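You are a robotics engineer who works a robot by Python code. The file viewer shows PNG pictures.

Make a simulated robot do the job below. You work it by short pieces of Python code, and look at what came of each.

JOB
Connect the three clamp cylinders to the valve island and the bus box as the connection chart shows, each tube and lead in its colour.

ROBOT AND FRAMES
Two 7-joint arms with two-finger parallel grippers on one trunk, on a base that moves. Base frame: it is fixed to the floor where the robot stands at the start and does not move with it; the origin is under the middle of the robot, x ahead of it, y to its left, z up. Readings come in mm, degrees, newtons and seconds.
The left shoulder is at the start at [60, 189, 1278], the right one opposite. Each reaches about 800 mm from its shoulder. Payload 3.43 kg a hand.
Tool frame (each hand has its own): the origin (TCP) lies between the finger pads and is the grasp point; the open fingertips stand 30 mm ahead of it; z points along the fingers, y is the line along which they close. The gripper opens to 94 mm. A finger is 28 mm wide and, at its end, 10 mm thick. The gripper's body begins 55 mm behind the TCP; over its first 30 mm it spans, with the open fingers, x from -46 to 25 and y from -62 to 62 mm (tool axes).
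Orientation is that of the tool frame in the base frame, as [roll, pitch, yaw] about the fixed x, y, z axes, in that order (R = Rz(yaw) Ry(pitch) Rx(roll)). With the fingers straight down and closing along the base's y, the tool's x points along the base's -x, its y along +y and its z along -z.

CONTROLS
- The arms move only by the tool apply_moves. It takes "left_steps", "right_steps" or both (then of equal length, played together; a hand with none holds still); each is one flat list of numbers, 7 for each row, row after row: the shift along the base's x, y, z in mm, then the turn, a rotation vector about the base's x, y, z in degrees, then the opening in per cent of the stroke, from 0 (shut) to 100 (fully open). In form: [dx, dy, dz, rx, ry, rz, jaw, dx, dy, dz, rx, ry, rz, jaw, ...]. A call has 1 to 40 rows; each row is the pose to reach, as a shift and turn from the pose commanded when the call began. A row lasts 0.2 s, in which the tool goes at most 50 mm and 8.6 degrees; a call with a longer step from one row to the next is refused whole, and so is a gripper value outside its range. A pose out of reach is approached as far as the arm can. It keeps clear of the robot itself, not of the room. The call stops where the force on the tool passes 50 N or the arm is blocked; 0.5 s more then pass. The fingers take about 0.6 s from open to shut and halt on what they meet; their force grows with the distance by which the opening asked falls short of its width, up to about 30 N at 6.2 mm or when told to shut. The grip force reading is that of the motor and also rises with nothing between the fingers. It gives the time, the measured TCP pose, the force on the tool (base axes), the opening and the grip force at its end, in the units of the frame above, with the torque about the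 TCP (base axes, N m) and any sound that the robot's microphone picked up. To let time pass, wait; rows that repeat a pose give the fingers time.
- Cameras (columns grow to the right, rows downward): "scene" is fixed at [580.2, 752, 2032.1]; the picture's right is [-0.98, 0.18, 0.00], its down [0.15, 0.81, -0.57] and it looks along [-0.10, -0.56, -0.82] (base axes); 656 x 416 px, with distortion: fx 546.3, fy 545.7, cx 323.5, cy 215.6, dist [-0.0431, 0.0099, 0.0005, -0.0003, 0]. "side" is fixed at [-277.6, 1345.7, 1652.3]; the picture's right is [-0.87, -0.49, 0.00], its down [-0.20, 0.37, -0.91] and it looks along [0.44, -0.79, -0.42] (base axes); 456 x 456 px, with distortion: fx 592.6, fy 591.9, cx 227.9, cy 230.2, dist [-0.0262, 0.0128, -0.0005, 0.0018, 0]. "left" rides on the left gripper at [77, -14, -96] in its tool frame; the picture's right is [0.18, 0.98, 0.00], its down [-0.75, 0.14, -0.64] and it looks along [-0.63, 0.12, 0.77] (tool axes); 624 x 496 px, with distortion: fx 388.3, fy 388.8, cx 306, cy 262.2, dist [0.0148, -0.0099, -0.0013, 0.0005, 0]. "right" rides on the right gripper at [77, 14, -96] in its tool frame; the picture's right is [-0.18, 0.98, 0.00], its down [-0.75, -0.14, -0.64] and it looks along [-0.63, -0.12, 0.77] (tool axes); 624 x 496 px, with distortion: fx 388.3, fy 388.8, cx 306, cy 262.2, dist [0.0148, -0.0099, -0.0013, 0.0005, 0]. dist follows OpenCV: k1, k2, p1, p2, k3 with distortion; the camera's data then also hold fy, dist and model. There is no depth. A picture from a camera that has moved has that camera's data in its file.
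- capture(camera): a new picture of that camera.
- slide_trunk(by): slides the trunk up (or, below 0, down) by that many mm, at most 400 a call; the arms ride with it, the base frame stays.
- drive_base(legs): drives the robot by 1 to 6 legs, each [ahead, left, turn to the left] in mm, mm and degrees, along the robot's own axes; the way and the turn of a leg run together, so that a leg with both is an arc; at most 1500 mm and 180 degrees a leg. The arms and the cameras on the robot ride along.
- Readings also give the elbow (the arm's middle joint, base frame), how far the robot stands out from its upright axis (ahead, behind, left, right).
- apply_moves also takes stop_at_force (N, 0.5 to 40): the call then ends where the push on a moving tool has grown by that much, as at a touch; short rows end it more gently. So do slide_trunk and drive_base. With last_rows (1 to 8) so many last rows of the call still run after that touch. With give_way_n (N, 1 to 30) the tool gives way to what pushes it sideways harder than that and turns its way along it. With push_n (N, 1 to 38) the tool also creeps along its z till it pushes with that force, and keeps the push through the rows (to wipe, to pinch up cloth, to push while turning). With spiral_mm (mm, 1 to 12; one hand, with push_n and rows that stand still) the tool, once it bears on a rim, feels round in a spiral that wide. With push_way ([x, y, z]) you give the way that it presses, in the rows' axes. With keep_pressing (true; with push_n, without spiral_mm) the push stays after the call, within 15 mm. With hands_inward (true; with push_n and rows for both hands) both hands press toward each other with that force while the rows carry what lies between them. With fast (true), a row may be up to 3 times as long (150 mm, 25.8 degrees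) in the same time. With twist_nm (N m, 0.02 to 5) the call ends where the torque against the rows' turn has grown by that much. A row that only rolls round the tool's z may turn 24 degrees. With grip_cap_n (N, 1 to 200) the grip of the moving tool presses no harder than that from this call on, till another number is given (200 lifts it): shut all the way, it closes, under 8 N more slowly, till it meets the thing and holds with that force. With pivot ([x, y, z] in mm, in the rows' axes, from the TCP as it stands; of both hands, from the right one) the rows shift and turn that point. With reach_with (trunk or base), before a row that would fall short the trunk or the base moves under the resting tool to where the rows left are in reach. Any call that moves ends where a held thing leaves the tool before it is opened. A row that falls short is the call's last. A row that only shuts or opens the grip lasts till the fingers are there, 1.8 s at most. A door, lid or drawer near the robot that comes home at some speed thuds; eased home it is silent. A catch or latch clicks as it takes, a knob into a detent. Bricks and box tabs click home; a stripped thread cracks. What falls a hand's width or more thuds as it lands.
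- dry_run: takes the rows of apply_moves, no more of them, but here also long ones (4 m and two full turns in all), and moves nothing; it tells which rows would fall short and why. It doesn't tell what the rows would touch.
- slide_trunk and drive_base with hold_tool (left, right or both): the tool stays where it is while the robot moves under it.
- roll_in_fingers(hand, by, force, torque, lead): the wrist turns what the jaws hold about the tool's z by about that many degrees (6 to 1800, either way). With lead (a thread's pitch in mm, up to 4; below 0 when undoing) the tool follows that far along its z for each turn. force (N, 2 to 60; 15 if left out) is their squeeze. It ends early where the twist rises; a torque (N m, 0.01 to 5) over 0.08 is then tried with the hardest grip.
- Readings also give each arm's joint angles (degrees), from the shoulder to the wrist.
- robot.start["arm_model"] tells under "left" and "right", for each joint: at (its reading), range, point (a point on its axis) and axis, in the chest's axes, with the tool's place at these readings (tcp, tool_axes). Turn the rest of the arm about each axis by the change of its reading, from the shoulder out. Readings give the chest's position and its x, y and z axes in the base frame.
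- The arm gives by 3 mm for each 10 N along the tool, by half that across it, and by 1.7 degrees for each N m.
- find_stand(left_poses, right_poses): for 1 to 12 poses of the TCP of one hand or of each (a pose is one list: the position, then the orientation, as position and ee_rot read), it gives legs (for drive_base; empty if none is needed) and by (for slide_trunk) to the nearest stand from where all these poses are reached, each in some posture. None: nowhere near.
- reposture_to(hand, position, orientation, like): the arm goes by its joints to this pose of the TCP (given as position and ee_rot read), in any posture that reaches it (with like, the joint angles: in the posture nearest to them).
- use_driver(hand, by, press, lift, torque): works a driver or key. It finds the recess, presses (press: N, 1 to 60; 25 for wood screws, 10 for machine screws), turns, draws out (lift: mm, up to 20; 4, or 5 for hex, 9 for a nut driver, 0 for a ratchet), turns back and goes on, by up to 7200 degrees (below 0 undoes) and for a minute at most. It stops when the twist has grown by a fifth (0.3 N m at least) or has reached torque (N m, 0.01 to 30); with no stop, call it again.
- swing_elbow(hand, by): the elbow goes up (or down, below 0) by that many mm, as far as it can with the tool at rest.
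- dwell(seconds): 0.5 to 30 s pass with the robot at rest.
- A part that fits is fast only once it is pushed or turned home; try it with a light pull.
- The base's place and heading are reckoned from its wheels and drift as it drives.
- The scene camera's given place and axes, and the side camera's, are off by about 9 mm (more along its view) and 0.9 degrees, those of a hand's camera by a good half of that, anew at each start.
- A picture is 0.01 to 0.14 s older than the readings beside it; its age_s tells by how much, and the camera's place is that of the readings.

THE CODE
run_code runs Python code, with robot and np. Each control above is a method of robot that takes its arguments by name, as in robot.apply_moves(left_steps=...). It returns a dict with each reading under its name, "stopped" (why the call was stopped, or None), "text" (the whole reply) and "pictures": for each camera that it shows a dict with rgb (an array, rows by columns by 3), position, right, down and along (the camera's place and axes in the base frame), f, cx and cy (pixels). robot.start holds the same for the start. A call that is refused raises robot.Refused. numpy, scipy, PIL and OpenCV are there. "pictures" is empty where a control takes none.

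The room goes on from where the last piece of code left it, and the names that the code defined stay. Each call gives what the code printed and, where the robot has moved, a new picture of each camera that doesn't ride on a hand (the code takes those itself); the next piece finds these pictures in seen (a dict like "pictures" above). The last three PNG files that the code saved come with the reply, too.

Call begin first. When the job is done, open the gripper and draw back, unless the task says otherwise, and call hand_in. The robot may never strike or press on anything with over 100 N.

Request:
begin()

```text
The code runs in /workdir/runs/start0.
time: 0.0
left_position: [496.1, 176.0, 1078.1]
left_ee_rot: [179.9, -0.2, -180.0]
left_contact_force: [0.0, -0.7, 0.7]
left_moment: [0.01, -0.01, 0.03]
left_gripper_width: 94.1
left_grip_force: 0.1
left_joint angles: [-1.6, 35.4, 17.8, 88.8, 0.0, 38.0, 1.6]
left_elbow: [299.6, 181.1, 1472.5]
right_position: [288.3, -465.0, 1118.6]
right_ee_rot: [-180.0, -0.2, -180.0]
right_contact_force: [-0.6, -0.5, -0.6]
right_moment: [0.0, 0.0, -0.01]
right_gripper_width: 93.7
right_grip_force: 0.1
right_joint angles: [50.7, 18.2, 20.7, 106.9, 0.0, 34.1, -50.7]
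right_elbow: [171.6, -324.6, 1533.2]
trunk travel left (down, up): [-850.0, 140.0]
robot x, y, heading: [1.8, 2.0, 0.0]
stands out: [541.0, 230.0, 255.0, 528.0]
chest position: [1.8, -1.3, 1277.6]
chest axes: [[1.0, 0.0, -0.0015], [0.0, 1.0, 0.0008], [0.0015, -0.0008, 1.0]]
at 0 s; pictures: scene, side
```

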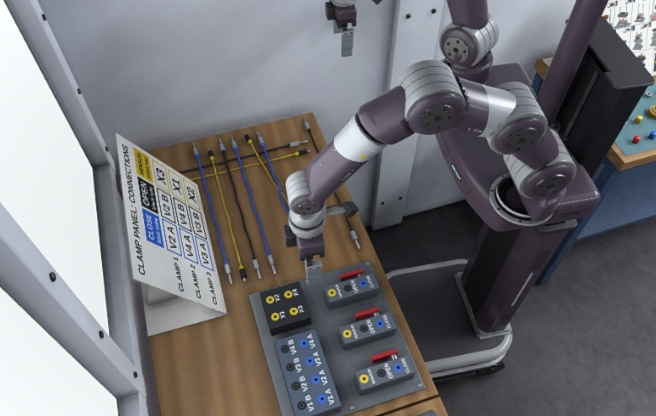

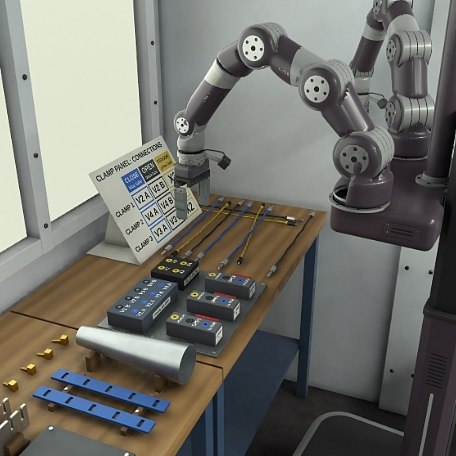

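```python
from PIL import Image
import cv2, json
print(robot.start.keys())
print(robot.start['arm_model'])
P={}
for c in ['scene','side','left','right']:
    r=robot.capture(camera=c)
    P[c]=r['pictures'][c]
    print(c,{k:v for k,v in P[c].items() if k!='rgb'})
def save(rgb,name,s=2,box=None):
    im=Image.fromarray(np.asarray(rgb).astype(np.uint8))
    if box: im=im.crop(box)
    im=im.resize((int(im.width*s),int(im.height*s)),Image.BICUBIC)
    im.save(name)
save(P['scene']['rgb'],'scene.png',3,(90,90,450,416))
save(P['left']['rgb'],'left.png',2)
save(P['right']['rgb'],'right.png',2)
```

```text
dict_keys(['stopped', 'text', 'time', 'left_position', 'left_ee_rot', 'left_contact_force', 'left_moment', 'left_gripper_width', 'left_grip_force', 'left_joint angles', 'left_elbow', 'right_position', 'right_ee_rot', 'right_contact_force', 'right_moment', 'right_gripper_width', 'right_grip_force', 'right_joint angles', 'right_elbow', 'trunk travel left (down, up)', 'robot x, y, heading', 'stands out', 'chest position', 'chest axes', 'pictures', 'arm_model'])
{'left': {'at': [-1.57, 35.39, 17.83, 88.75, -0.01, 37.99, 1.57], 'range': [[-129.0, 129.0], [-18.0, 155.0], [-26.0, 95.0], [2.0, 147.0], [-164.0, 164.0], [-115.0, 55.0], [-172.0, 172.0]], 'point': [[58.2, 189.8, -99.7], [58.1, 189.9, 0.3], [149.8, 187.5, 129.9], [297.6, 183.5, 197.4], [378.2, 181.2, 150.7], [491.7, 178.0, 6.0], [491.8, 177.9, -64.0]], 'axis': [[-0.0015, 0.0008, 1.0], [0.0274, 0.9996, -0.0008], [0.0274, 0.9996, -0.0008], [0.0274, 0.9996, -0.0008], [-0.6169, 0.0175, 0.7868], [0.0275, 0.9996, -0.0007], [-0.0021, 0.0008, 1.0]], 'slides': [False, False, False, False, False, False, False], 'tcp': [492.1, 177.8, -199.0], 'tool_axes': [[-1.0, 0.0001, -0.0021], [0.0001, 1.0, -0.0008], [0.0021, -0.0008, -1.0]]},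 'right': {'at': [50.68, 18.21, 20.71, 106.93, 0.03, 34.14, -50.71], 'range': [[-129.0, 129.0], [-18.0, 155.0], [-26.0, 95.0], [2.0, 147.0], [-164.0, 164.0], [-115.0, 55.0], [-172.0, 172.0]], 'point': [[58.2, -187.9, -99.4], [58.1, -187.8, 0.6], [89.3, -226.0, 151.5], [169.4, -324.0, 253.5], [218.5, -383.8, 201.4], [284.1, -463.8, 49.4], [284.3, -463.9, -20.6]], 'axis': [[0.0015, -0.0008, -1.0], [0.7736, 0.6337, 0.0006], [0.7736, 0.6337, 0.0006], [0.7736, 0.6337, 0.0006], [0.357, -0.435, -0.8266], [0.7739, 0.6333, 0.001], [0.002, -0.0008, -1.0]], 'slides': [False, False, False, False, False, False, False], 'tcp': [284.5, -464.0, -155.6], 'tool_axes': [[-1.0, 0.0, -0.002], [0.0, 1.0, -0.0008], [0.002, -0.0008, -1.0]]}}
scene {'position': array([ 580.2,  752. , 2032.1]), 'right': array([-0.983 ,  0.1836,  0.    ]), 'down': array([ 0.1506,  0.8067, -0.5714]), 'along': array([-0.1049, -0.5617, -0.8207]), 'f': 546.3, 'cx': 323.5, 'cy': 215.6, 'fy': 545.7, 'dist': array([-0.0431,  0.0099,  0.0005, -0.0003,  0.    ]), 'model': 'radial', 'age_s': 0.082}
side {'position': array([-277.6, 1345.7, 1652.3]), 'right': array([-0.8742, -0.4856,  0.    ]), 'down': array([-0.2049,  0.3689, -0.9066]), 'along': array([ 0.4402, -0.7926, -0.422 ]), 'f': 592.6, 'cx': 227.9, 'cy': 230.2, 'fy': 591.9, 'dist': array([-0.0262,  0.0128, -0.0005,  0.0018,  0.    ]), 'model': 'radial', 'age_s': 0.063}
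left {'position': array([ 419.4,  162.6, 1172.2]), 'right': array([-1.851e-01,  9.827e-01, -4.000e-04]), 'down': array([0.7536, 0.1421, 0.6418]), 'along': array([ 0.6307,  0.1185, -0.7669]), 'f': 388.3, 'cx': 306.0, 'cy': 262.2, 'fy': 388.8, 'dist': array([ 0.0148, -0.0099, -0.0013,  0.0005,  0.    ]), 'model': 'radial', 'age_s': 0.031}
right {'position': array([ 211.4, -451.6, 1217.7]), 'right': array([1.851e-01, 9.827e-01, 4.000e-04]), 'down': array([ 0.7538, -0.1423,  0.6415]), 'along': array([ 0.6305, -0.1184, -0.7671]), 'f': 388.3, 'cx': 306.0, 'cy': 262.2, 'fy': 388.8, 'dist': array([ 0.0148, -0.0099, -0.0013,  0.0005,  0.    ]), 'model': 'radial', 'age_s': 0.049}
at 0 s; pictures: scene.png, left.png, right.png
```

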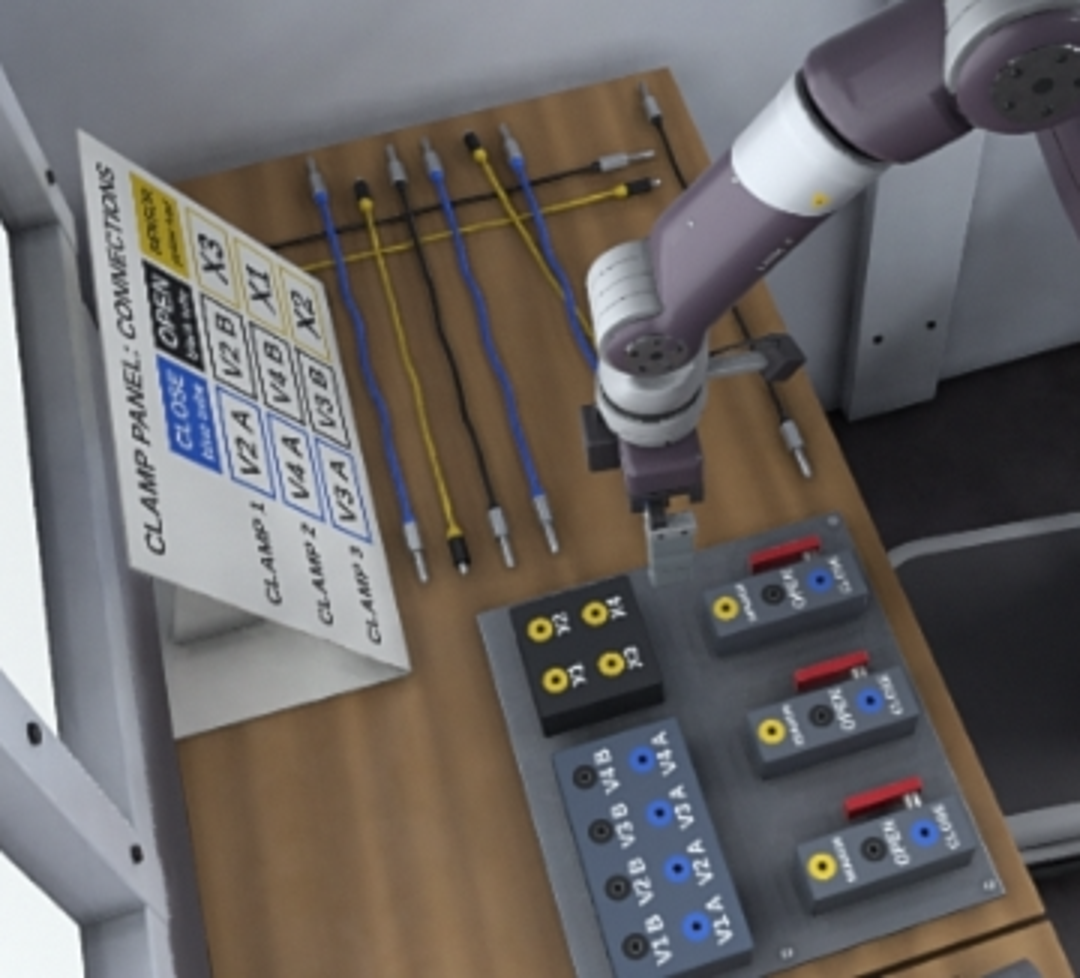

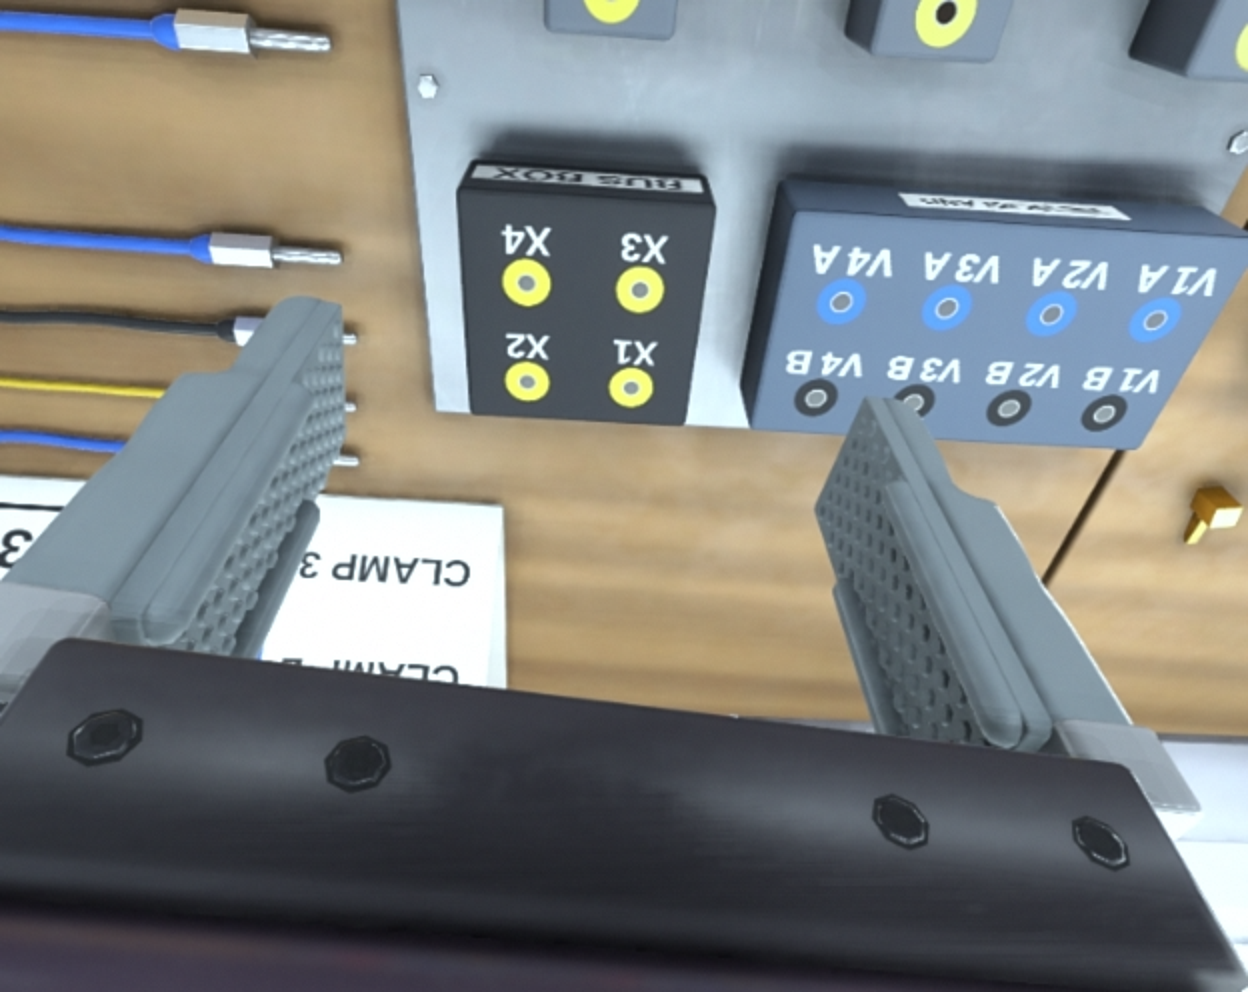

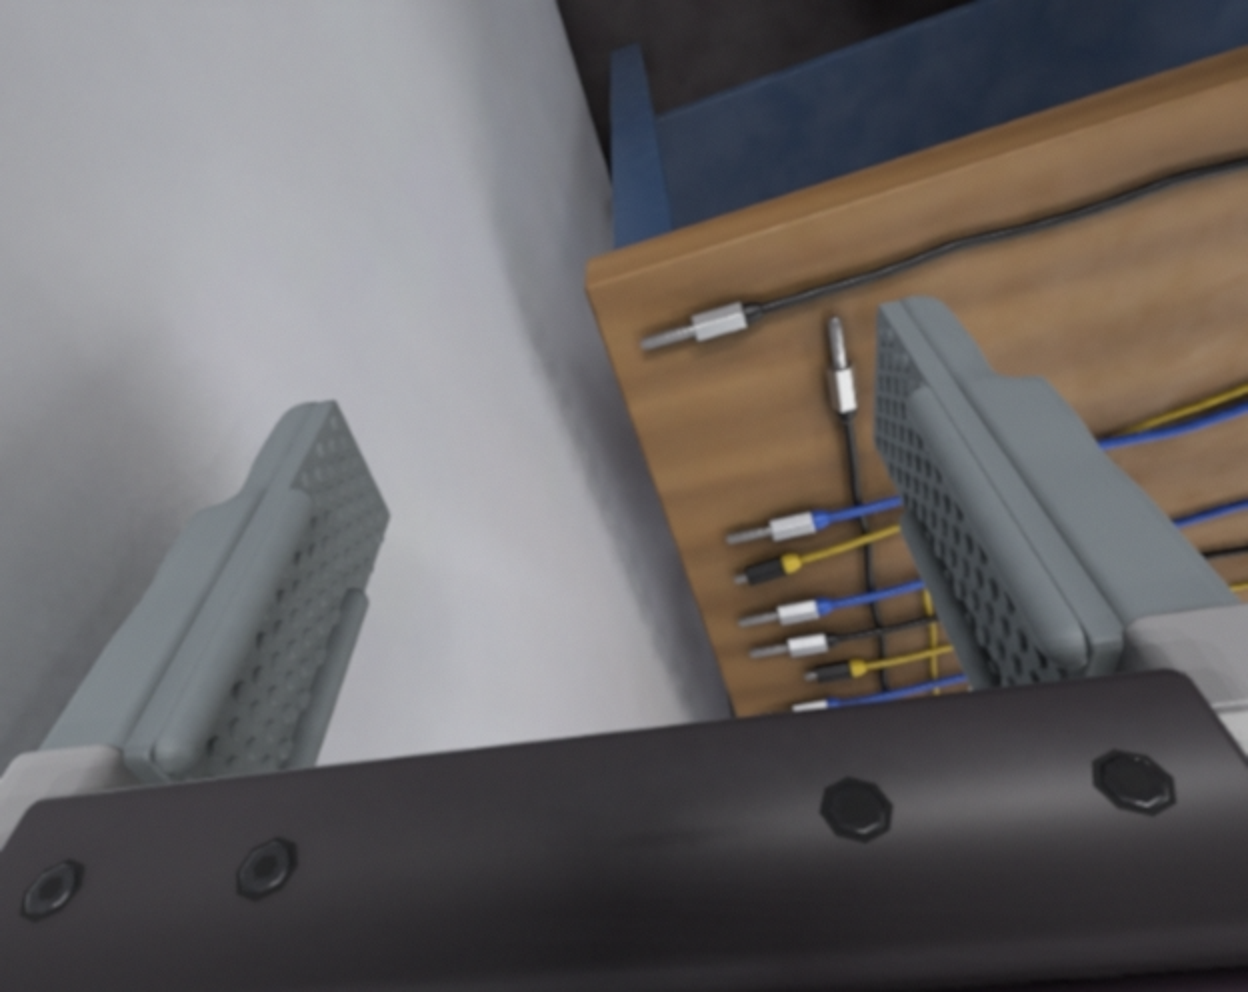

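```python
import time
from scipy.spatial.transform import Rotation as Rot
np.set_printoptions(precision=1,suppress=True,linewidth=160)
def Kof(p): return np.array([[p['f'],0,p['cx']],[0,p['fy'],p['cy']],[0,0,1.]])
def Rof(p):
    M=np.stack([p['right'],p['down'],p['along']],1).astype(float)
    u,s,vt=np.linalg.svd(M); return u@vt
def ray(p,uv):
    n=cv2.undistortPoints(np.array([[uv]],float),Kof(p),np.array(p['dist'],float))[0,0]
    d=Rof(p)@np.array([n[0],n[1],1.]); return np.array(p['position'],float),d/np.linalg.norm(d)
def onz(p,uv,z):
    o,d=ray(p,uv); return o+d*(z-o[2])/d[2]
def proj(p,X):
    X=np.atleast_2d(np.array(X,float)); Xc=(X-p['position'])@Rof(p)
    x=Xc[:,0]/Xc[:,2]; y=Xc[:,1]/Xc[:,2]; k1,k2,p1,p2,k3=p['dist']; r2=x*x+y*y
    f=1+k1*r2+k2*r2*r2+k3*r2**3
    xd=x*f+2*p1*x*y+p2*(r2+2*x*x); yd=y*f+p1*(r2+2*y*y)+2*p2*x*y
    return np.stack([p['f']*xd+p['cx'],p['fy']*yd+p['cy']],1)
def tri(obs):
    A=np.zeros((3,3));b=np.zeros(3);rs=[]
    for p,uv in obs:
        o,d=ray(p,uv);M=np.eye(3)-np.outer(d,d);A+=M;b+=M@o;rs.append((o,M))
    X=np.linalg.solve(A,b);return X,[round(float(np.linalg.norm(M@(X-o))),1) for o,M in rs]
S=lambda u,v:(90+u/3,90+v/3)
L=lambda u,v:(u/2,v/2)
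for n,a,b in [('X4',(595,612),(526,283)),('X2',(540,629),(527,381)),('X1',(555,680),(631,387)),('X3',(611,663),(640,289)),('V4A',(642,760),(841,301)),('V1A',(696,927),(1155,319)),('V1B',(635,946),(1104,412)),('bluetip',(555,551),(341,257)),('plate corner',(478,613),(437,410))]:
    print(n,tri([(P['scene'],S(*a)),(P['left'],L(*b))]))
```

```text
X4 (array([555.7, 152.8, 853.2]), [2.2, 2.2])
X2 (array([601.1, 159.3, 854.1]), [2.9, 2.9])
X1 (array([595. , 206.2, 855.3]), [2.2, 2.2])
X3 (array([549.5, 200.1, 854. ]), [1.4, 1.4])
V4A (array([538.5, 284.7, 856.3]), [0.8, 0.8])
V1A (array([520.9, 416.9, 860.8]), [0.1, 0.1])
V1B (array([565.9, 422.2, 861.4]), [0.5, 0.5])
bluetip (array([579.6,  64.4, 806. ]), [3.1, 3.1])
plate corner (array([650.2, 114.3, 814. ]), [3.8, 3.8])
at 0 s; pictures: none, as the robot has not moved
```

```python
ST={}
def upd(r):
    for k,v in r.items():
        if k not in('pictures','text'): ST[k]=v
    return r
upd(robot.start)
def pose(h):
    return np.array(ST[h+'_position'],float), Rot.from_euler('xyz',ST[h+'_ee_rot'],degrees=True).as_matrix()
JAW={'left':100,'right':100}
def rows_to(h,wps,jaw=None,vmax=40,wmax=7,hold=0):
    p0,R0=pose(h); rows=[]; pa,Ra=p0,R0
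    j=JAW[h] if jaw is None else jaw
    for (p,R) in wps:
        p=pa if p is None else np.array(p,float); R=Ra if R is None else R
        rv=Rot.from_matrix(R@Ra.T).as_rotvec()
        n=max(1,int(np.ceil(max(np.linalg.norm(p-pa)/vmax,np.degrees(np.linalg.norm(rv))/wmax))))
        for i in range(1,n+1):
            t=i/n; Ri=Rot.from_rotvec(rv*t).as_matrix()@Ra
            rows.append(list(pa+(p-pa)*t-p0)+list(np.degrees(Rot.from_matrix(Ri@R0.T).as_rotvec()))+[j])
        pa,Ra=p,R
    rows+= [rows[-1]]*hold
    return rows
def flat(rows): return [float(x) for r in rows for x in r]
def brief(h,r=None):
    print(h,'p',np.array(ST[h+'_position']),'rot',np.array(ST[h+'_ee_rot']),'F',np.array(ST[h+'_contact_force']),'w',ST[h+'_gripper_width'],'g',ST[h+'_grip_force'],'stop',ST.get('stopped'), ('SOUND '+str({k:v for k,v in r.items() if 'sound' in k or 'heard' in k})) if r and any(('sound' in k or 'heard' in k) for k in r) else '')
def move(h,p=None,R=None,jaw=None,vmax=40,wmax=7,hold=0,quiet=False,**kw):
    if jaw is not None: JAW[h]=jaw
    rows=rows_to(h,[(p,R)],None,vmax,wmax,hold)
    while len(rows)>40:
        r=upd(robot.apply_moves(**{h+'_steps':flat(rows[:36])},**kw))
        if r['stopped']: brief(h,r); return r
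        rows=rows_to(h,[(p,R)],None,vmax,wmax,hold)
    r=upd(robot.apply_moves(**{h+'_steps':flat(rows)},**kw))
    if not quiet or r['stopped']: brief(h,r)
    return r
def dry(h,wps):
    rows=rows_to(h,wps,vmax=100,wmax=20)
    r=robot.dry_run(**{h+'_steps':flat(rows)}); return r['text']
def cap(c):
    r=robot.capture(camera=c); p=r['pictures'][c]
    if c in('left','right'): p['tool']=pose(c)
    return p
RD=np.diag([-1.,1,-1])
def Rx(a): return Rot.from_euler('x',a,degrees=True).as_matrix()
def Ry(a): return Rot.from_euler('y',a,degrees=True).as_matrix()
def Rz(a): return Rot.from_euler('z',a,degrees=True).as_matrix()
print(onz(P['right'],(295,145),800), onz(P['right'],(365,355),800))
r=move('left',[400,290,1080],Ry(15)@RD)
print(r['text'])
A1=cap('left'); save(A1['rgb'],'a1.png',2)
r=move('left',[330,290,1080],RD)
A2=cap('left'); save(A2['rgb'],'a2.png',2)
```

```text
[ 384.8 -496.6  800. ] [ 781.8 -453.8  800. ]
left p [ 398.7  292.6 1079.9] rot [-179.9  -14.6 -180. ] F [ 0.2 -0.3  0.6] w 94.1 g 0.1 stop None 
time: 2.0
left_position: [398.7, 292.6, 1079.9]
left_ee_rot: [-179.9, -14.6, -180.0]
left_contact_force: [0.2, -0.3, 0.6]
left_moment: [0.01, -0.01, 0.01]
left_gripper_width: 94.1
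left_grip_force: 0.1
left_joint angles: [14.9, 30.8, 19.9, 96.6, -4.9, 46.9, -11.1]
left_elbow: [280.6, 249.3, 1488.9]
right_position: [288.4, -464.7, 1118.9]
right_ee_rot: [179.9, -0.2, -180.0]
right_contact_force: [0.1, 0.8, 0.5]
right_moment: [0.0, 0.0, 0.0]
right_gripper_width: 93.7
right_grip_force: 0.1
right_joint angles: [50.7, 18.3, 20.7, 106.8, 0.0, 34.3, -50.6]
right_elbow: [174.1, -325.0, 1530.8]
left joints allow a turn about the tool's z of: [160.0, -180.0]
trunk travel left (down, up): [-850.0, 140.0]
robot x, y, heading: [1.8, 2.0, 0.0]
stands out: [499.0, 230.0, 354.0, 528.0]
chest position: [1.9, -0.9, 1276.7]
chest axes: [[1.0, 0.0, -0.0013], [0.0, 1.0, 0.0004], [0.0013, -0.0004, 1.0]]
left p [ 327.6  288.5 1080.7] rot [ 179.7   -0.1 -180. ] F [ 0.3  0.  -0.4] w 94.1 g 0.1 stop None
at 3 s; pictures: scene, side, a1.png, a2.png
```

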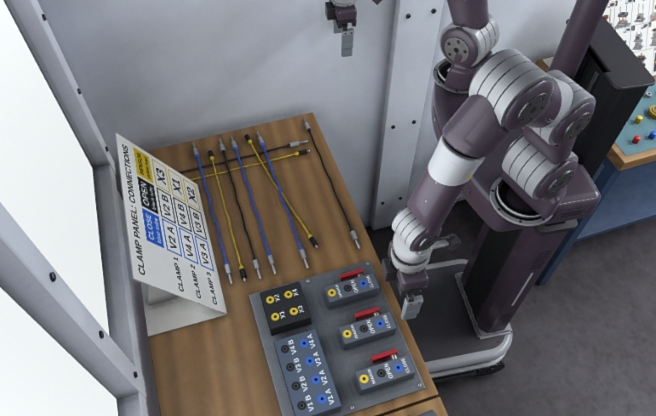

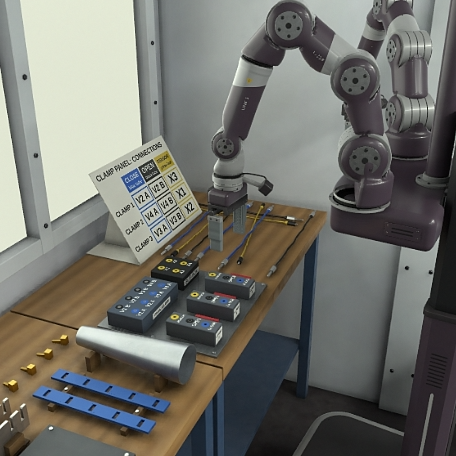

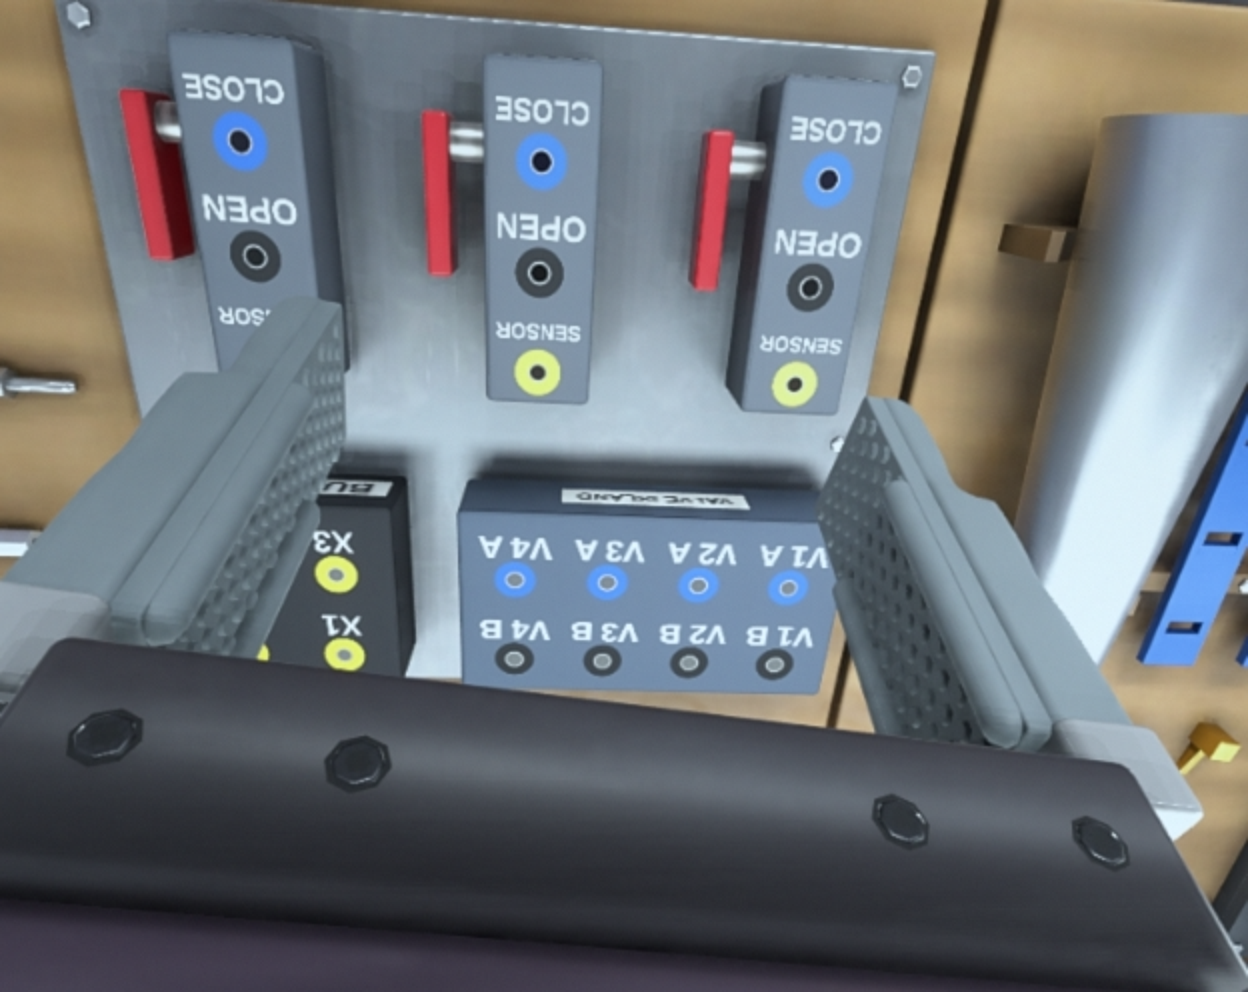

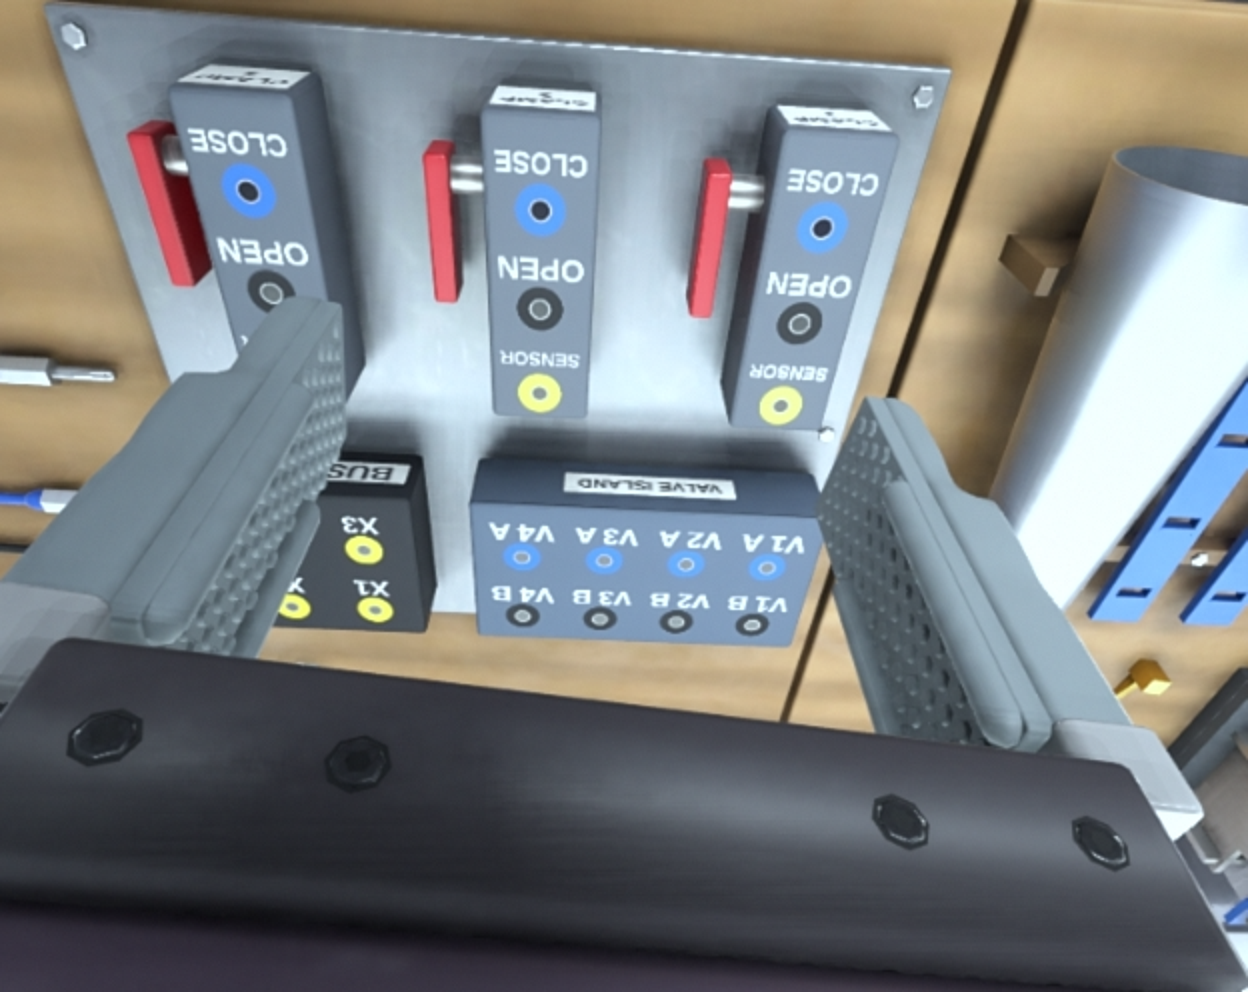

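```python
r=move('left',[290,280,990],Ry(5)@RD)
A3=cap('left'); 
im=Image.fromarray(A3['rgb']).rotate(180).resize((1248,992),Image.BICUBIC); im.save('a3.png')
r=move('left',[400,100,1100],RD)
r=move('left',[480,-60,1120],Ry(-25)@RD)
A4=cap('left'); 
im=Image.fromarray(A4['rgb']).rotate(180).resize((1248,992),Image.BICUBIC); im.save('a4.png')
```

```text
left p [290.7 278.8 986.3] rot [-179.7   -5.2  179.9] F [-0.3  0.   0. ] w 94.1 g 0.1 stop None 
left p [ 402.2  101.2 1102.5] rot [ 179.9    0.1 -180. ] F [0.1 0.3 0.2] w 94.1 g 0.0 stop None 
left p [ 479.2  -58.6 1118.2] rot [-179.8   24.8 -179.8] F [0.1 0.  0.1] w 94.1 g 0.1 stop None
at 7 s; pictures: scene, side, a3.png, a4.png
```

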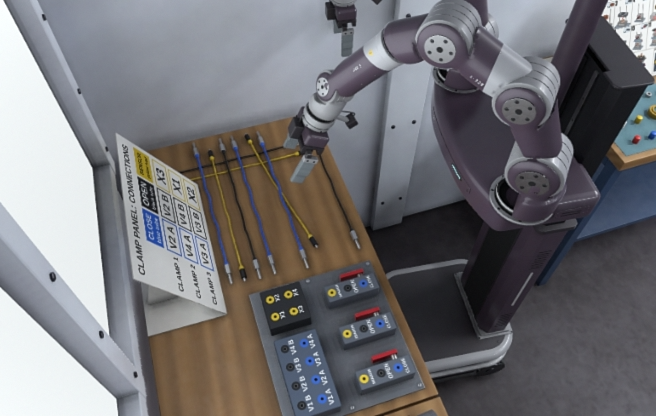

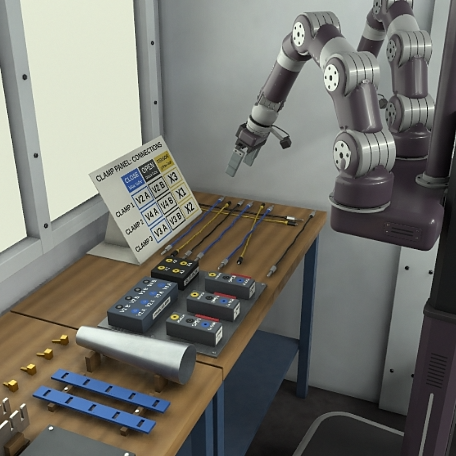

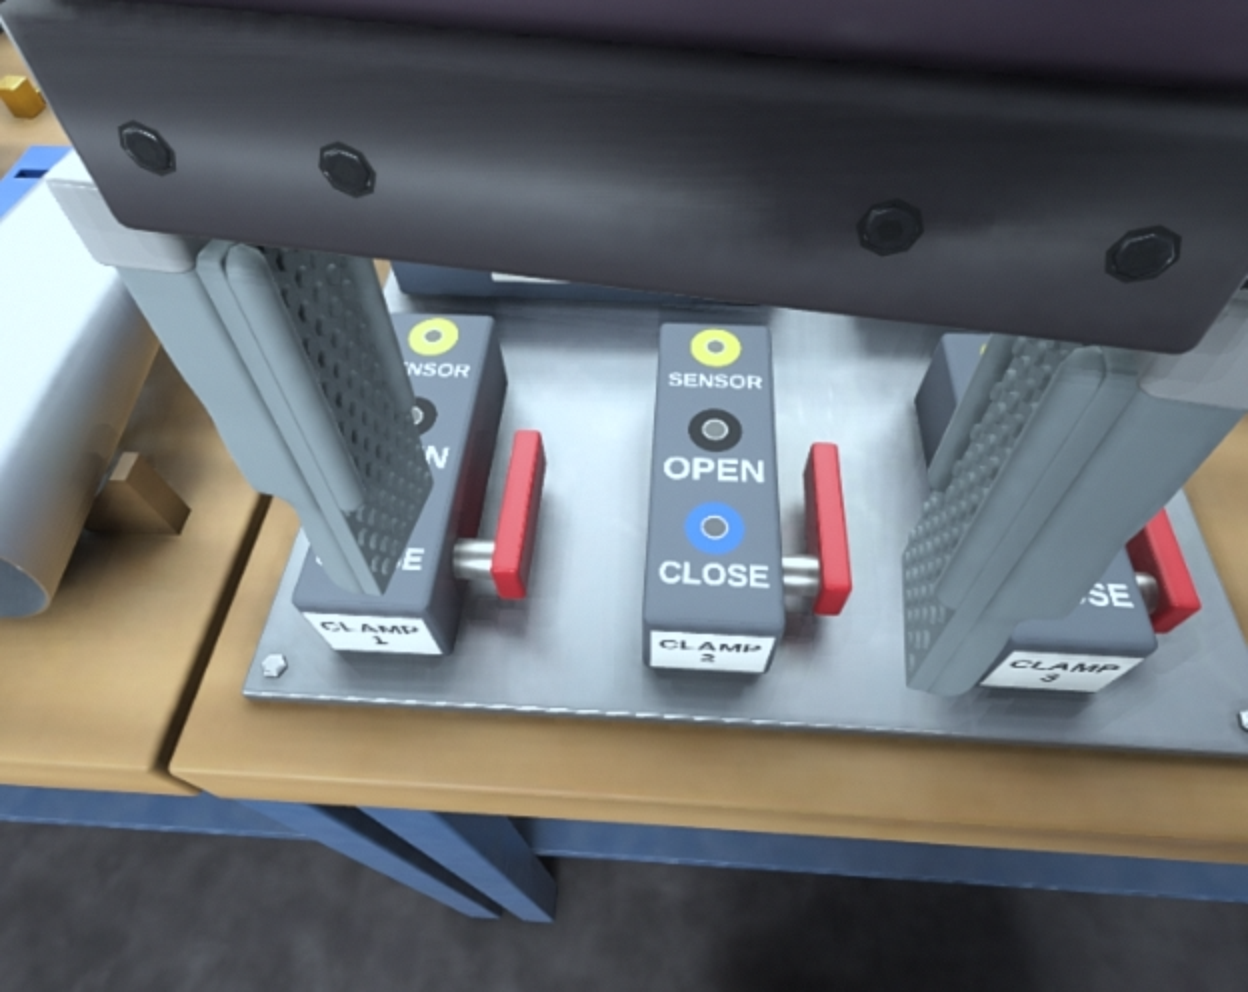

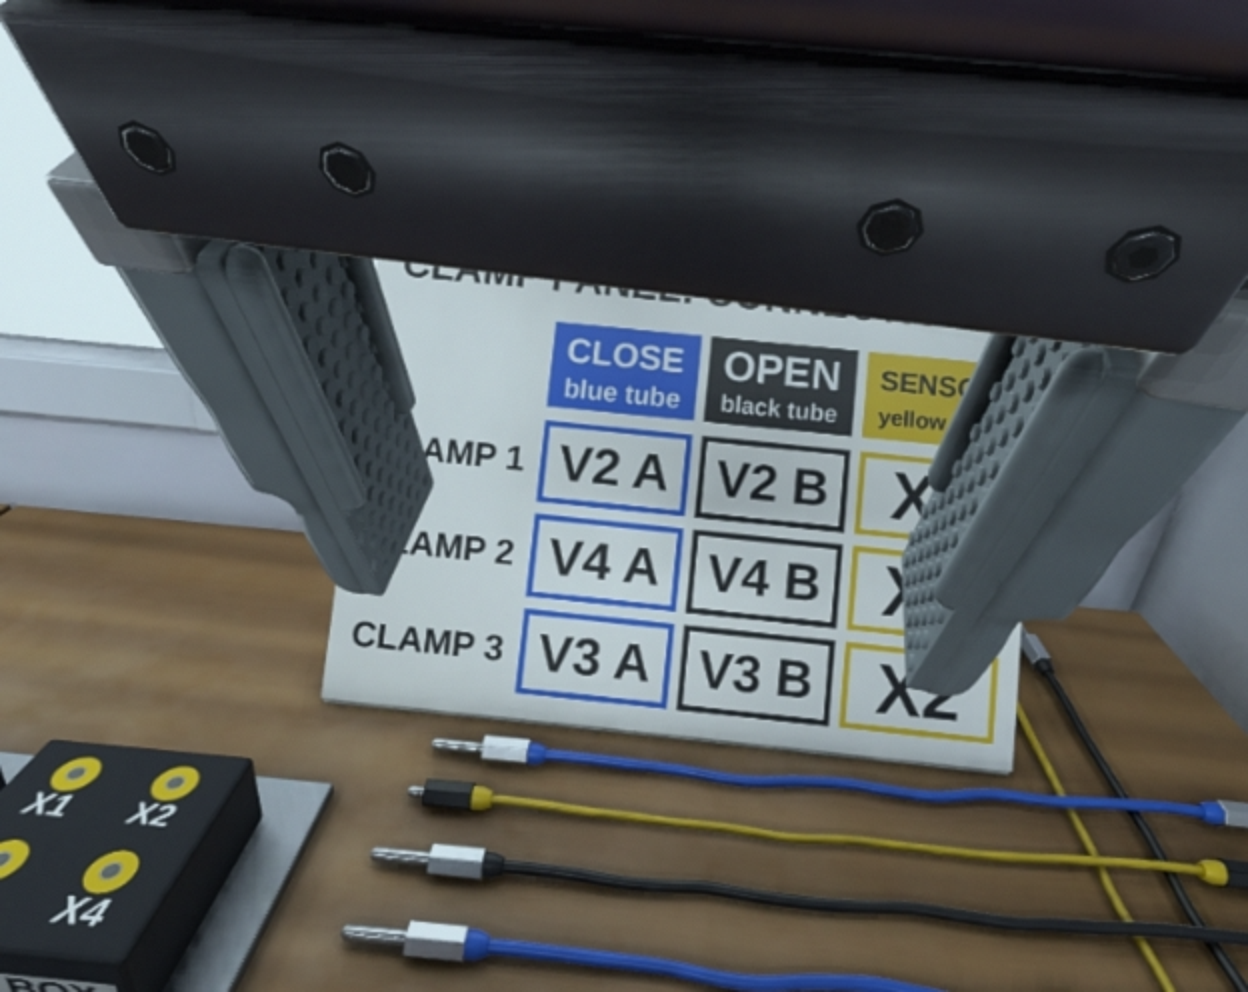

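```python
SC=[]
for p,R in [([520,-20,1060],Ry(20)@RD),([520,-270,1060],Rz(-30)@Ry(20)@RD),([640,-300,1080],Rz(-30)@Ry(20)@RD)]:
    print(dry('left',[(p,R)])[:300])
def ortho(p,z,xr,yr,s=2):
    # picture with up = +x, left = +y
    xs=np.arange(xr[1],xr[0],-1/s); ys=np.arange(yr[1],yr[0],-1/s)
    X,Y=np.meshgrid(xs,ys,indexing='ij'); Pn=np.stack([X.ravel(),Y.ravel(),np.full(X.size,z)],1)
    uv=proj(p,Pn).astype(np.float32); bad=((Pn-p['position'])@p['along'])<10; uv[bad]=-100
    return cv2.remap(np.asarray(p['rgb']),uv[:,0].reshape(X.shape),uv[:,1].reshape(X.shape),cv2.INTER_CUBIC)
def grid(im,xr,yr,s,step=50):
    im=im.copy()
    for x in range(int(np.ceil(xr[0]/step))*step,int(xr[1]),step):
        v=int((xr[1]-x)*s); 
        for y in range(int(np.ceil(yr[0]/step))*step,int(yr[1]),step):
            u=int((yr[1]-y)*s); cv2.drawMarker(im,(u,v),(255,0,0),cv2.MARKER_CROSS,7,1)
        cv2.putText(im,str(x),(2,v+4),0,0.45,(255,0,0),1)
    for y in range(int(np.ceil(yr[0]/step))*step,int(yr[1]),step):
        u=int((yr[1]-y)*s); cv2.putText(im,str(y),(u-14,14),0,0.45,(255,0,0),1)
    return im
def sortho(p,z,xr,yr,s,name,step=50): Image.fromarray(grid(ortho(p,z,xr,yr,s),xr,yr,s,step)).save(name)
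sortho(seen['scene'],803,(300,950),(-520,500),1.4,'o_scene.png')
```

```text
left hand would fall short: row 3 (row 3: joint 6 at its end (1 is at the shoulder); short by 27.0 mm and 14.0 degrees; no clear posture reaches the last pose from here; it does with the base 200.0 mm ahead and 0.0 to the left; it does with the tool turned by [-14.0, 0.0, 5.0] degrees about the base
left hand would fall short: row 2, 3 (row 2: joint 6 at its end (1 is at the shoulder); short by 52.0 mm and 12.0 degrees; no clear posture reaches the last pose from here; it does with the base 212.0 mm ahead and -212.0 to the left; with reach_with the robot looks for a place from which the rows ar
left hand would fall short: row 2, 3 (row 2: joint 6 at its end (1 is at the shoulder); short by 96.0 mm and 17.0 degrees; no clear posture reaches the last pose from here; it does with the base 318.0 mm ahead and -318.0 to the left; with reach_with the robot looks for a place from which the rows ar
at 7 s; pictures: scene, side, o_scene.png
```

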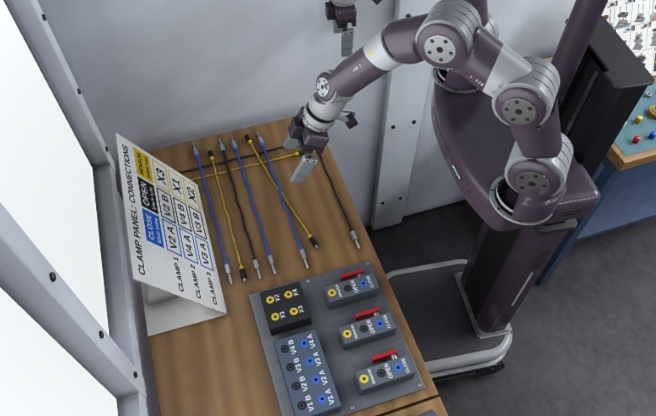

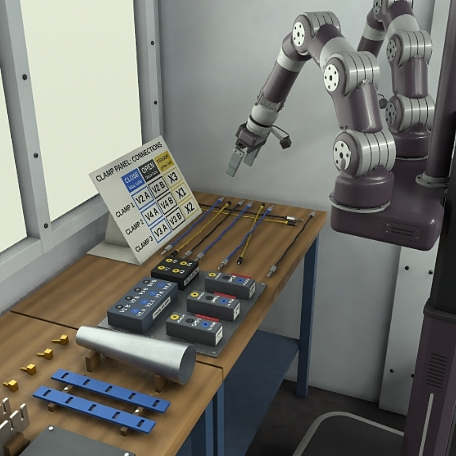

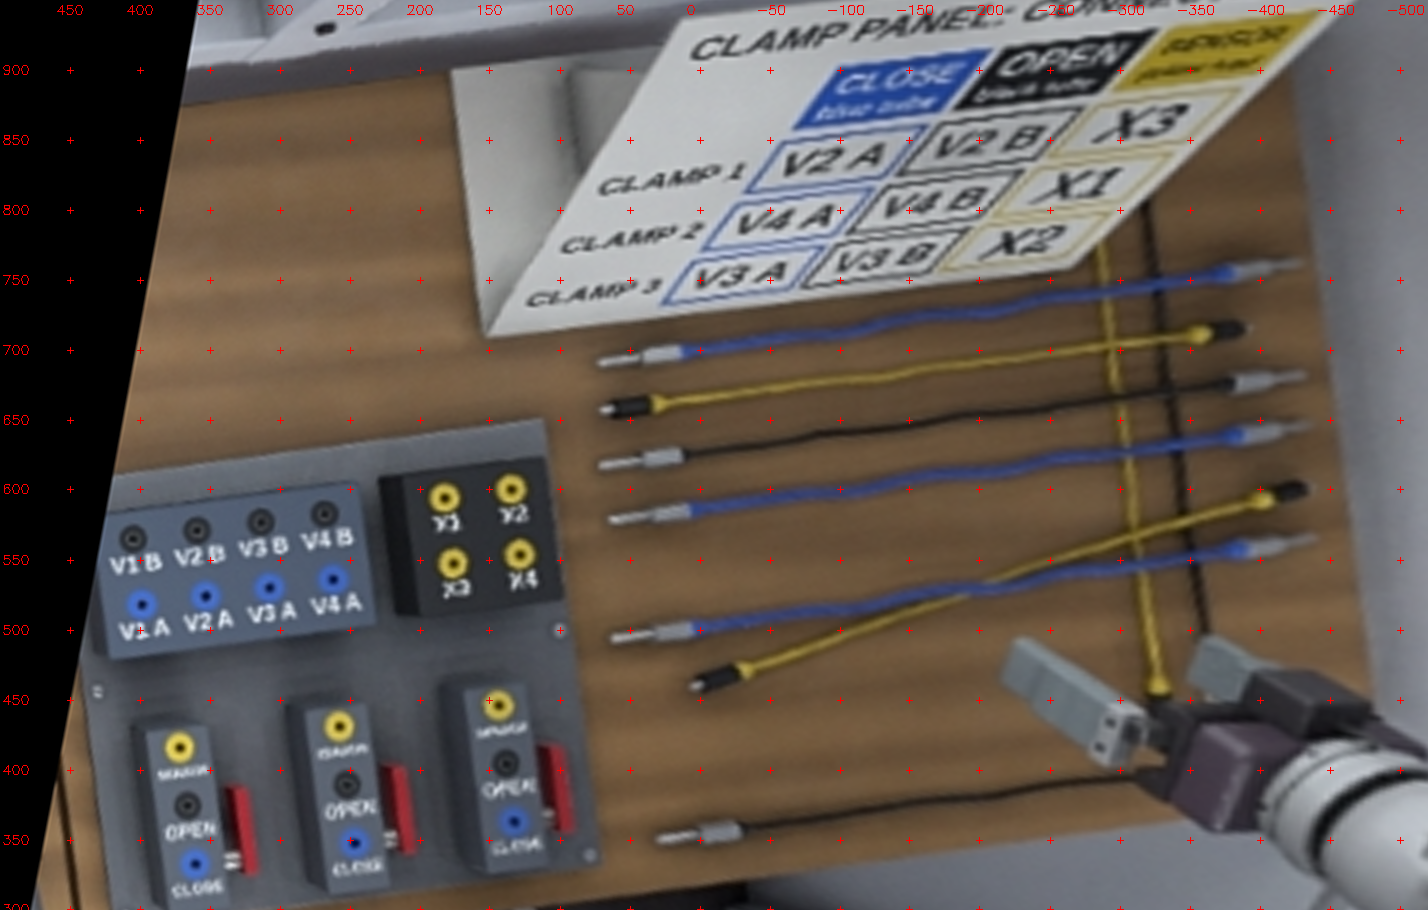

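```python
from scipy.optimize import least_squares
AM=robot.start['arm_model']
def chest():
    return np.array(ST['chest position'],float), np.array(ST['chest axes'],float).T
def fk(h,q,ch=None,allp=False):
    m=AM[h]; R=np.eye(3); t=np.zeros(3); pts=[]
    for i in range(7):
        a=np.array(m['axis'][i]); a=a/np.linalg.norm(a); c=np.array(m['point'][i])
        pts.append(R@c+t)
        Ri=Rot.from_rotvec(a*np.radians(q[i]-m['at'][i])).as_matrix()
        t=R@(c-Ri@c)+t; R=R@Ri
    p=R@np.array(m['tcp'])+t; Rt=R@np.array(m['tool_axes']).T
    cp,cR=chest() if ch is None else ch
    if allp: return np.array([cR@x+cp for x in pts+[p]])
    return cR@p+cp, cR@Rt
for h in('left','right'):
    p,R=fk(h,ST[h+'_joint angles']); print(p,pose(h)[0],np.degrees(Rot.from_matrix(R@pose(h)[1].T).as_rotvec()))
def ik(h,p,R,q0,ch=None):
    rg=np.array(AM[h]['range']); q0=np.clip(np.array(q0,float),rg[:,0]+3.1,rg[:,1]-3.1)
    def f(q):
        pp,RR=fk(h,q,ch); return np.r_[pp-p,5*np.degrees(Rot.from_matrix(RR@R.T).as_rotvec()),0.003*(q-q0)]
    s=least_squares(f,q0,bounds=(rg[:,0]+3,rg[:,1]-3),max_nfev=60)
    return s.x,np.linalg.norm(s.fun[:6])
def Rins(az,th): return Rz(az)@Ry(-th)@RD     # fingers point down and toward azimuth az
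def Rpick(az,th): return Rz(az+180)@Ry(90-th)@RD  # plug tip points to azimuth az
print(Rpick(90,35)*100)
def iks(h,p,R,ch=None,n=8):
    out=[];rs=np.random.RandomState(0)
    for j5 in(-130,-60,0,60,130):
      for j7 in(-100,0,100):
        q,e=ik(h,np.array(p,float),R,[0,50,25,70,j5,-40 if j5 else 20,j7],ch)
        if e<1 and not any(np.abs(q[4:]-o[4:]).max()<25 for o in out): out.append(q)
    return out
ch=(np.array([100,0,1150.]),np.eye(3))
for h in('left','right'):
  for n,p,R in[('pickL',[500,0,825],Rpick(97,35)),('pickR',[550,-100,825],Rpick(-83,35)),('ins0',[450,280,900],Rins(7,35)),('ins90',[450,280,900],Rins(97,35)),('ins-90',[450,280,900],Rins(-83,35))]:
    print(h,n,iks(h,p,R,ch))
```

```text
[ 476.8  -57.8 1119.9] [ 479.2  -58.6 1118.2] [ 0.  -0.1  0. ]
[ 285.8 -464.2 1122.3] [ 286.9 -466.  1119.3] [-0.1 -0.2  0.1]
[[  0.  100.    0. ]
 [ 57.4  -0.   81.9]
 [ 81.9   0.  -57.4]]
left pickL [array([-44.5,  81.5,  10.4,  50.3, 149.3, -86.7, 157.4])]
left pickR [array([ -18.3,   49.3,   53.3,   57.8,  -79.5,  -48.8, -156.2]), array([-18.3,  53.6,  43.1,  66.9, 103.2,  49.5,  19.7])]
left ins0 [array([ 23.4,  17.1,  47.1, 126. , -13.2, -44.8,  -4.2])]
left ins90 [array([ -4.9,  28.2,  35.4, 107.8, -66.8,  37.7, 166.1]), array([ -5. ,  40.2,  14.7, 120.7, 107.9, -36.2,  -7.3])]
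left ins-90 [array([  36.7,   39. ,   20.4,  108.2, -132.4,  -42.3,   16.2]), array([  36.7,   25.3,   45.4,   91.3,   43.4,   46.3, -158. ])]
right pickL [array([  -3.3,   48. ,   50.9,   68.4, -102.2,  -56.8, -164.7])]
right pickR [array([-34.4,  68.8,  20.9,  65.9, 128.7, -68.5, 156.7])]
right ins0 [array([-68.9,  50.8,  26.2,  62.9, -57.6,  36.7, 108.5]), array([-68.9,  57.9,  10.3,  74.6, 119.2, -35.3, -67.5])]
right ins90 [array([ -48.9,   57.1,    6.4,   83.9, -105.6,  -26.4,   64.9]), array([ -48.9,   41.9,   40.5,   58.4,   62.7,   28.8, -101.8])]
right ins-90 []
at 7 s; pictures: none, as the robot has not moved
```

```python
CAL=[P['left'],A1,A2,A3]
P['left']['tool']=(np.array(robot.start['left_position']),Rot.from_euler('xyz',robot.start['left_ee_rot'],degrees=True).as_matrix())
views=[([430,200,1010],Rins(0,0)),([440,300,990],Rins(40,10)),([470,300,960],Rins(5,35)),([450,330,1000],Rins(-40,10)),([420,330,1000],Rins(-70,0)),([370,250,970],Rins(0,0)),([400,220,1000],Rins(70,5)),([520,230,960],Rins(20,15)),([480,330,960],Rins(0,0))]
for p,R in views:
    t=dry('left',[(p,R)])
    if 'short' in t: print('skip',p,t[:200]); continue
    move('left',p,R,hold=1)
    CAL.append(cap('left'))
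print(t)
def sheet(ps,name,s=0.6,cols=3,rot=True):
    ims=[cv2.resize(np.asarray(p['rgb'] if isinstance(p,dict) else p)[::-1,::-1] if rot else np.asarray(p['rgb'] if isinstance(p,dict) else p),None,fx=s,fy=s,interpolation=cv2.INTER_AREA if s<1 else cv2.INTER_CUBIC) for p in ps]
    H=max(i.shape[0] for i in ims);W=max(i.shape[1] for i in ims);rows=(len(ims)+cols-1)//cols
    out=np.zeros((H*rows,W*min(cols,len(ims)),3),np.uint8)
    for k,i in enumerate(ims): out[(k//cols)*H:(k//cols)*H+i.shape[0],(k%cols)*W:(k%cols)*W+i.shape[1]]=i
    Image.fromarray(out).save(name)
sheet(CAL[4:],'cal.png')
```

```text
left p [ 429.5  199.9 1011.6] rot [-180.     0.3  179.9] F [ 0.2  0.1 -0.8] w 94.1 g 0.1 stop None 
left p [441.  298.6 991.4] rot [-180.     9.9 -140. ] F [ 1.   0.2 -0.1] w 94.1 g 0.2 stop None 
left p [469.1 299.3 958. ] rot [-179.9   34.9 -174.8] F [ 0.4 -1.  -0.6] w 94.1 g 0.1 stop None 
left p [ 450.9  331.2 1000.4] rot [-179.9   10.1  139.7] F [ 0.6 -0.7 -0.5] w 94.1 g 0.0 stop None 
skip [420, 330, 1000] left hand would fall short: row 2 (row 2: joint 3, 5 at its end (1 is at the shoulder); short by 10.0 mm and 13.0 degrees; another posture of the arm reaches the last pose; with reach_with the robot l
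skip [370, 250, 970] left hand would fall short: row 3 (row 3: joint 5 at its end (1 is at the shoulder); short by 9.0 mm and 4.0 degrees; another posture of the arm reaches the last pose; with reach_with the robot looks 
skip [400, 220, 1000] left hand would fall short: row 4, 5, 6 (row 4: joint 5 at its end (1 is at the shoulder); short by 18.0 mm and 16.0 degrees; another posture of the arm reaches the last pose; with reach_with the robo
skip [520, 230, 960] left hand would fall short: row 4 (row 4: the arm can't take that pose from this posture; short by 28.0 mm and 14.0 degrees; another posture of the arm reaches the last pose; with reach_with the robot
skip [480, 330, 960] left hand would fall short: row 2, 3 (row 2: joint 5 at its end (1 is at the shoulder); short by 12.0 mm and 11.0 degrees; another posture of the arm reaches the last pose; with reach_with the robot l
left hand would fall short: row 2, 3 (row 2: joint 5 at its end (1 is at the shoulder); short by 12.0 mm and 11.0 degrees; another posture of the arm reaches the last pose; with reach_with the robot looks for a place from which the rows are in reach)
at 16 s; pictures: scene, side, cal.png
```

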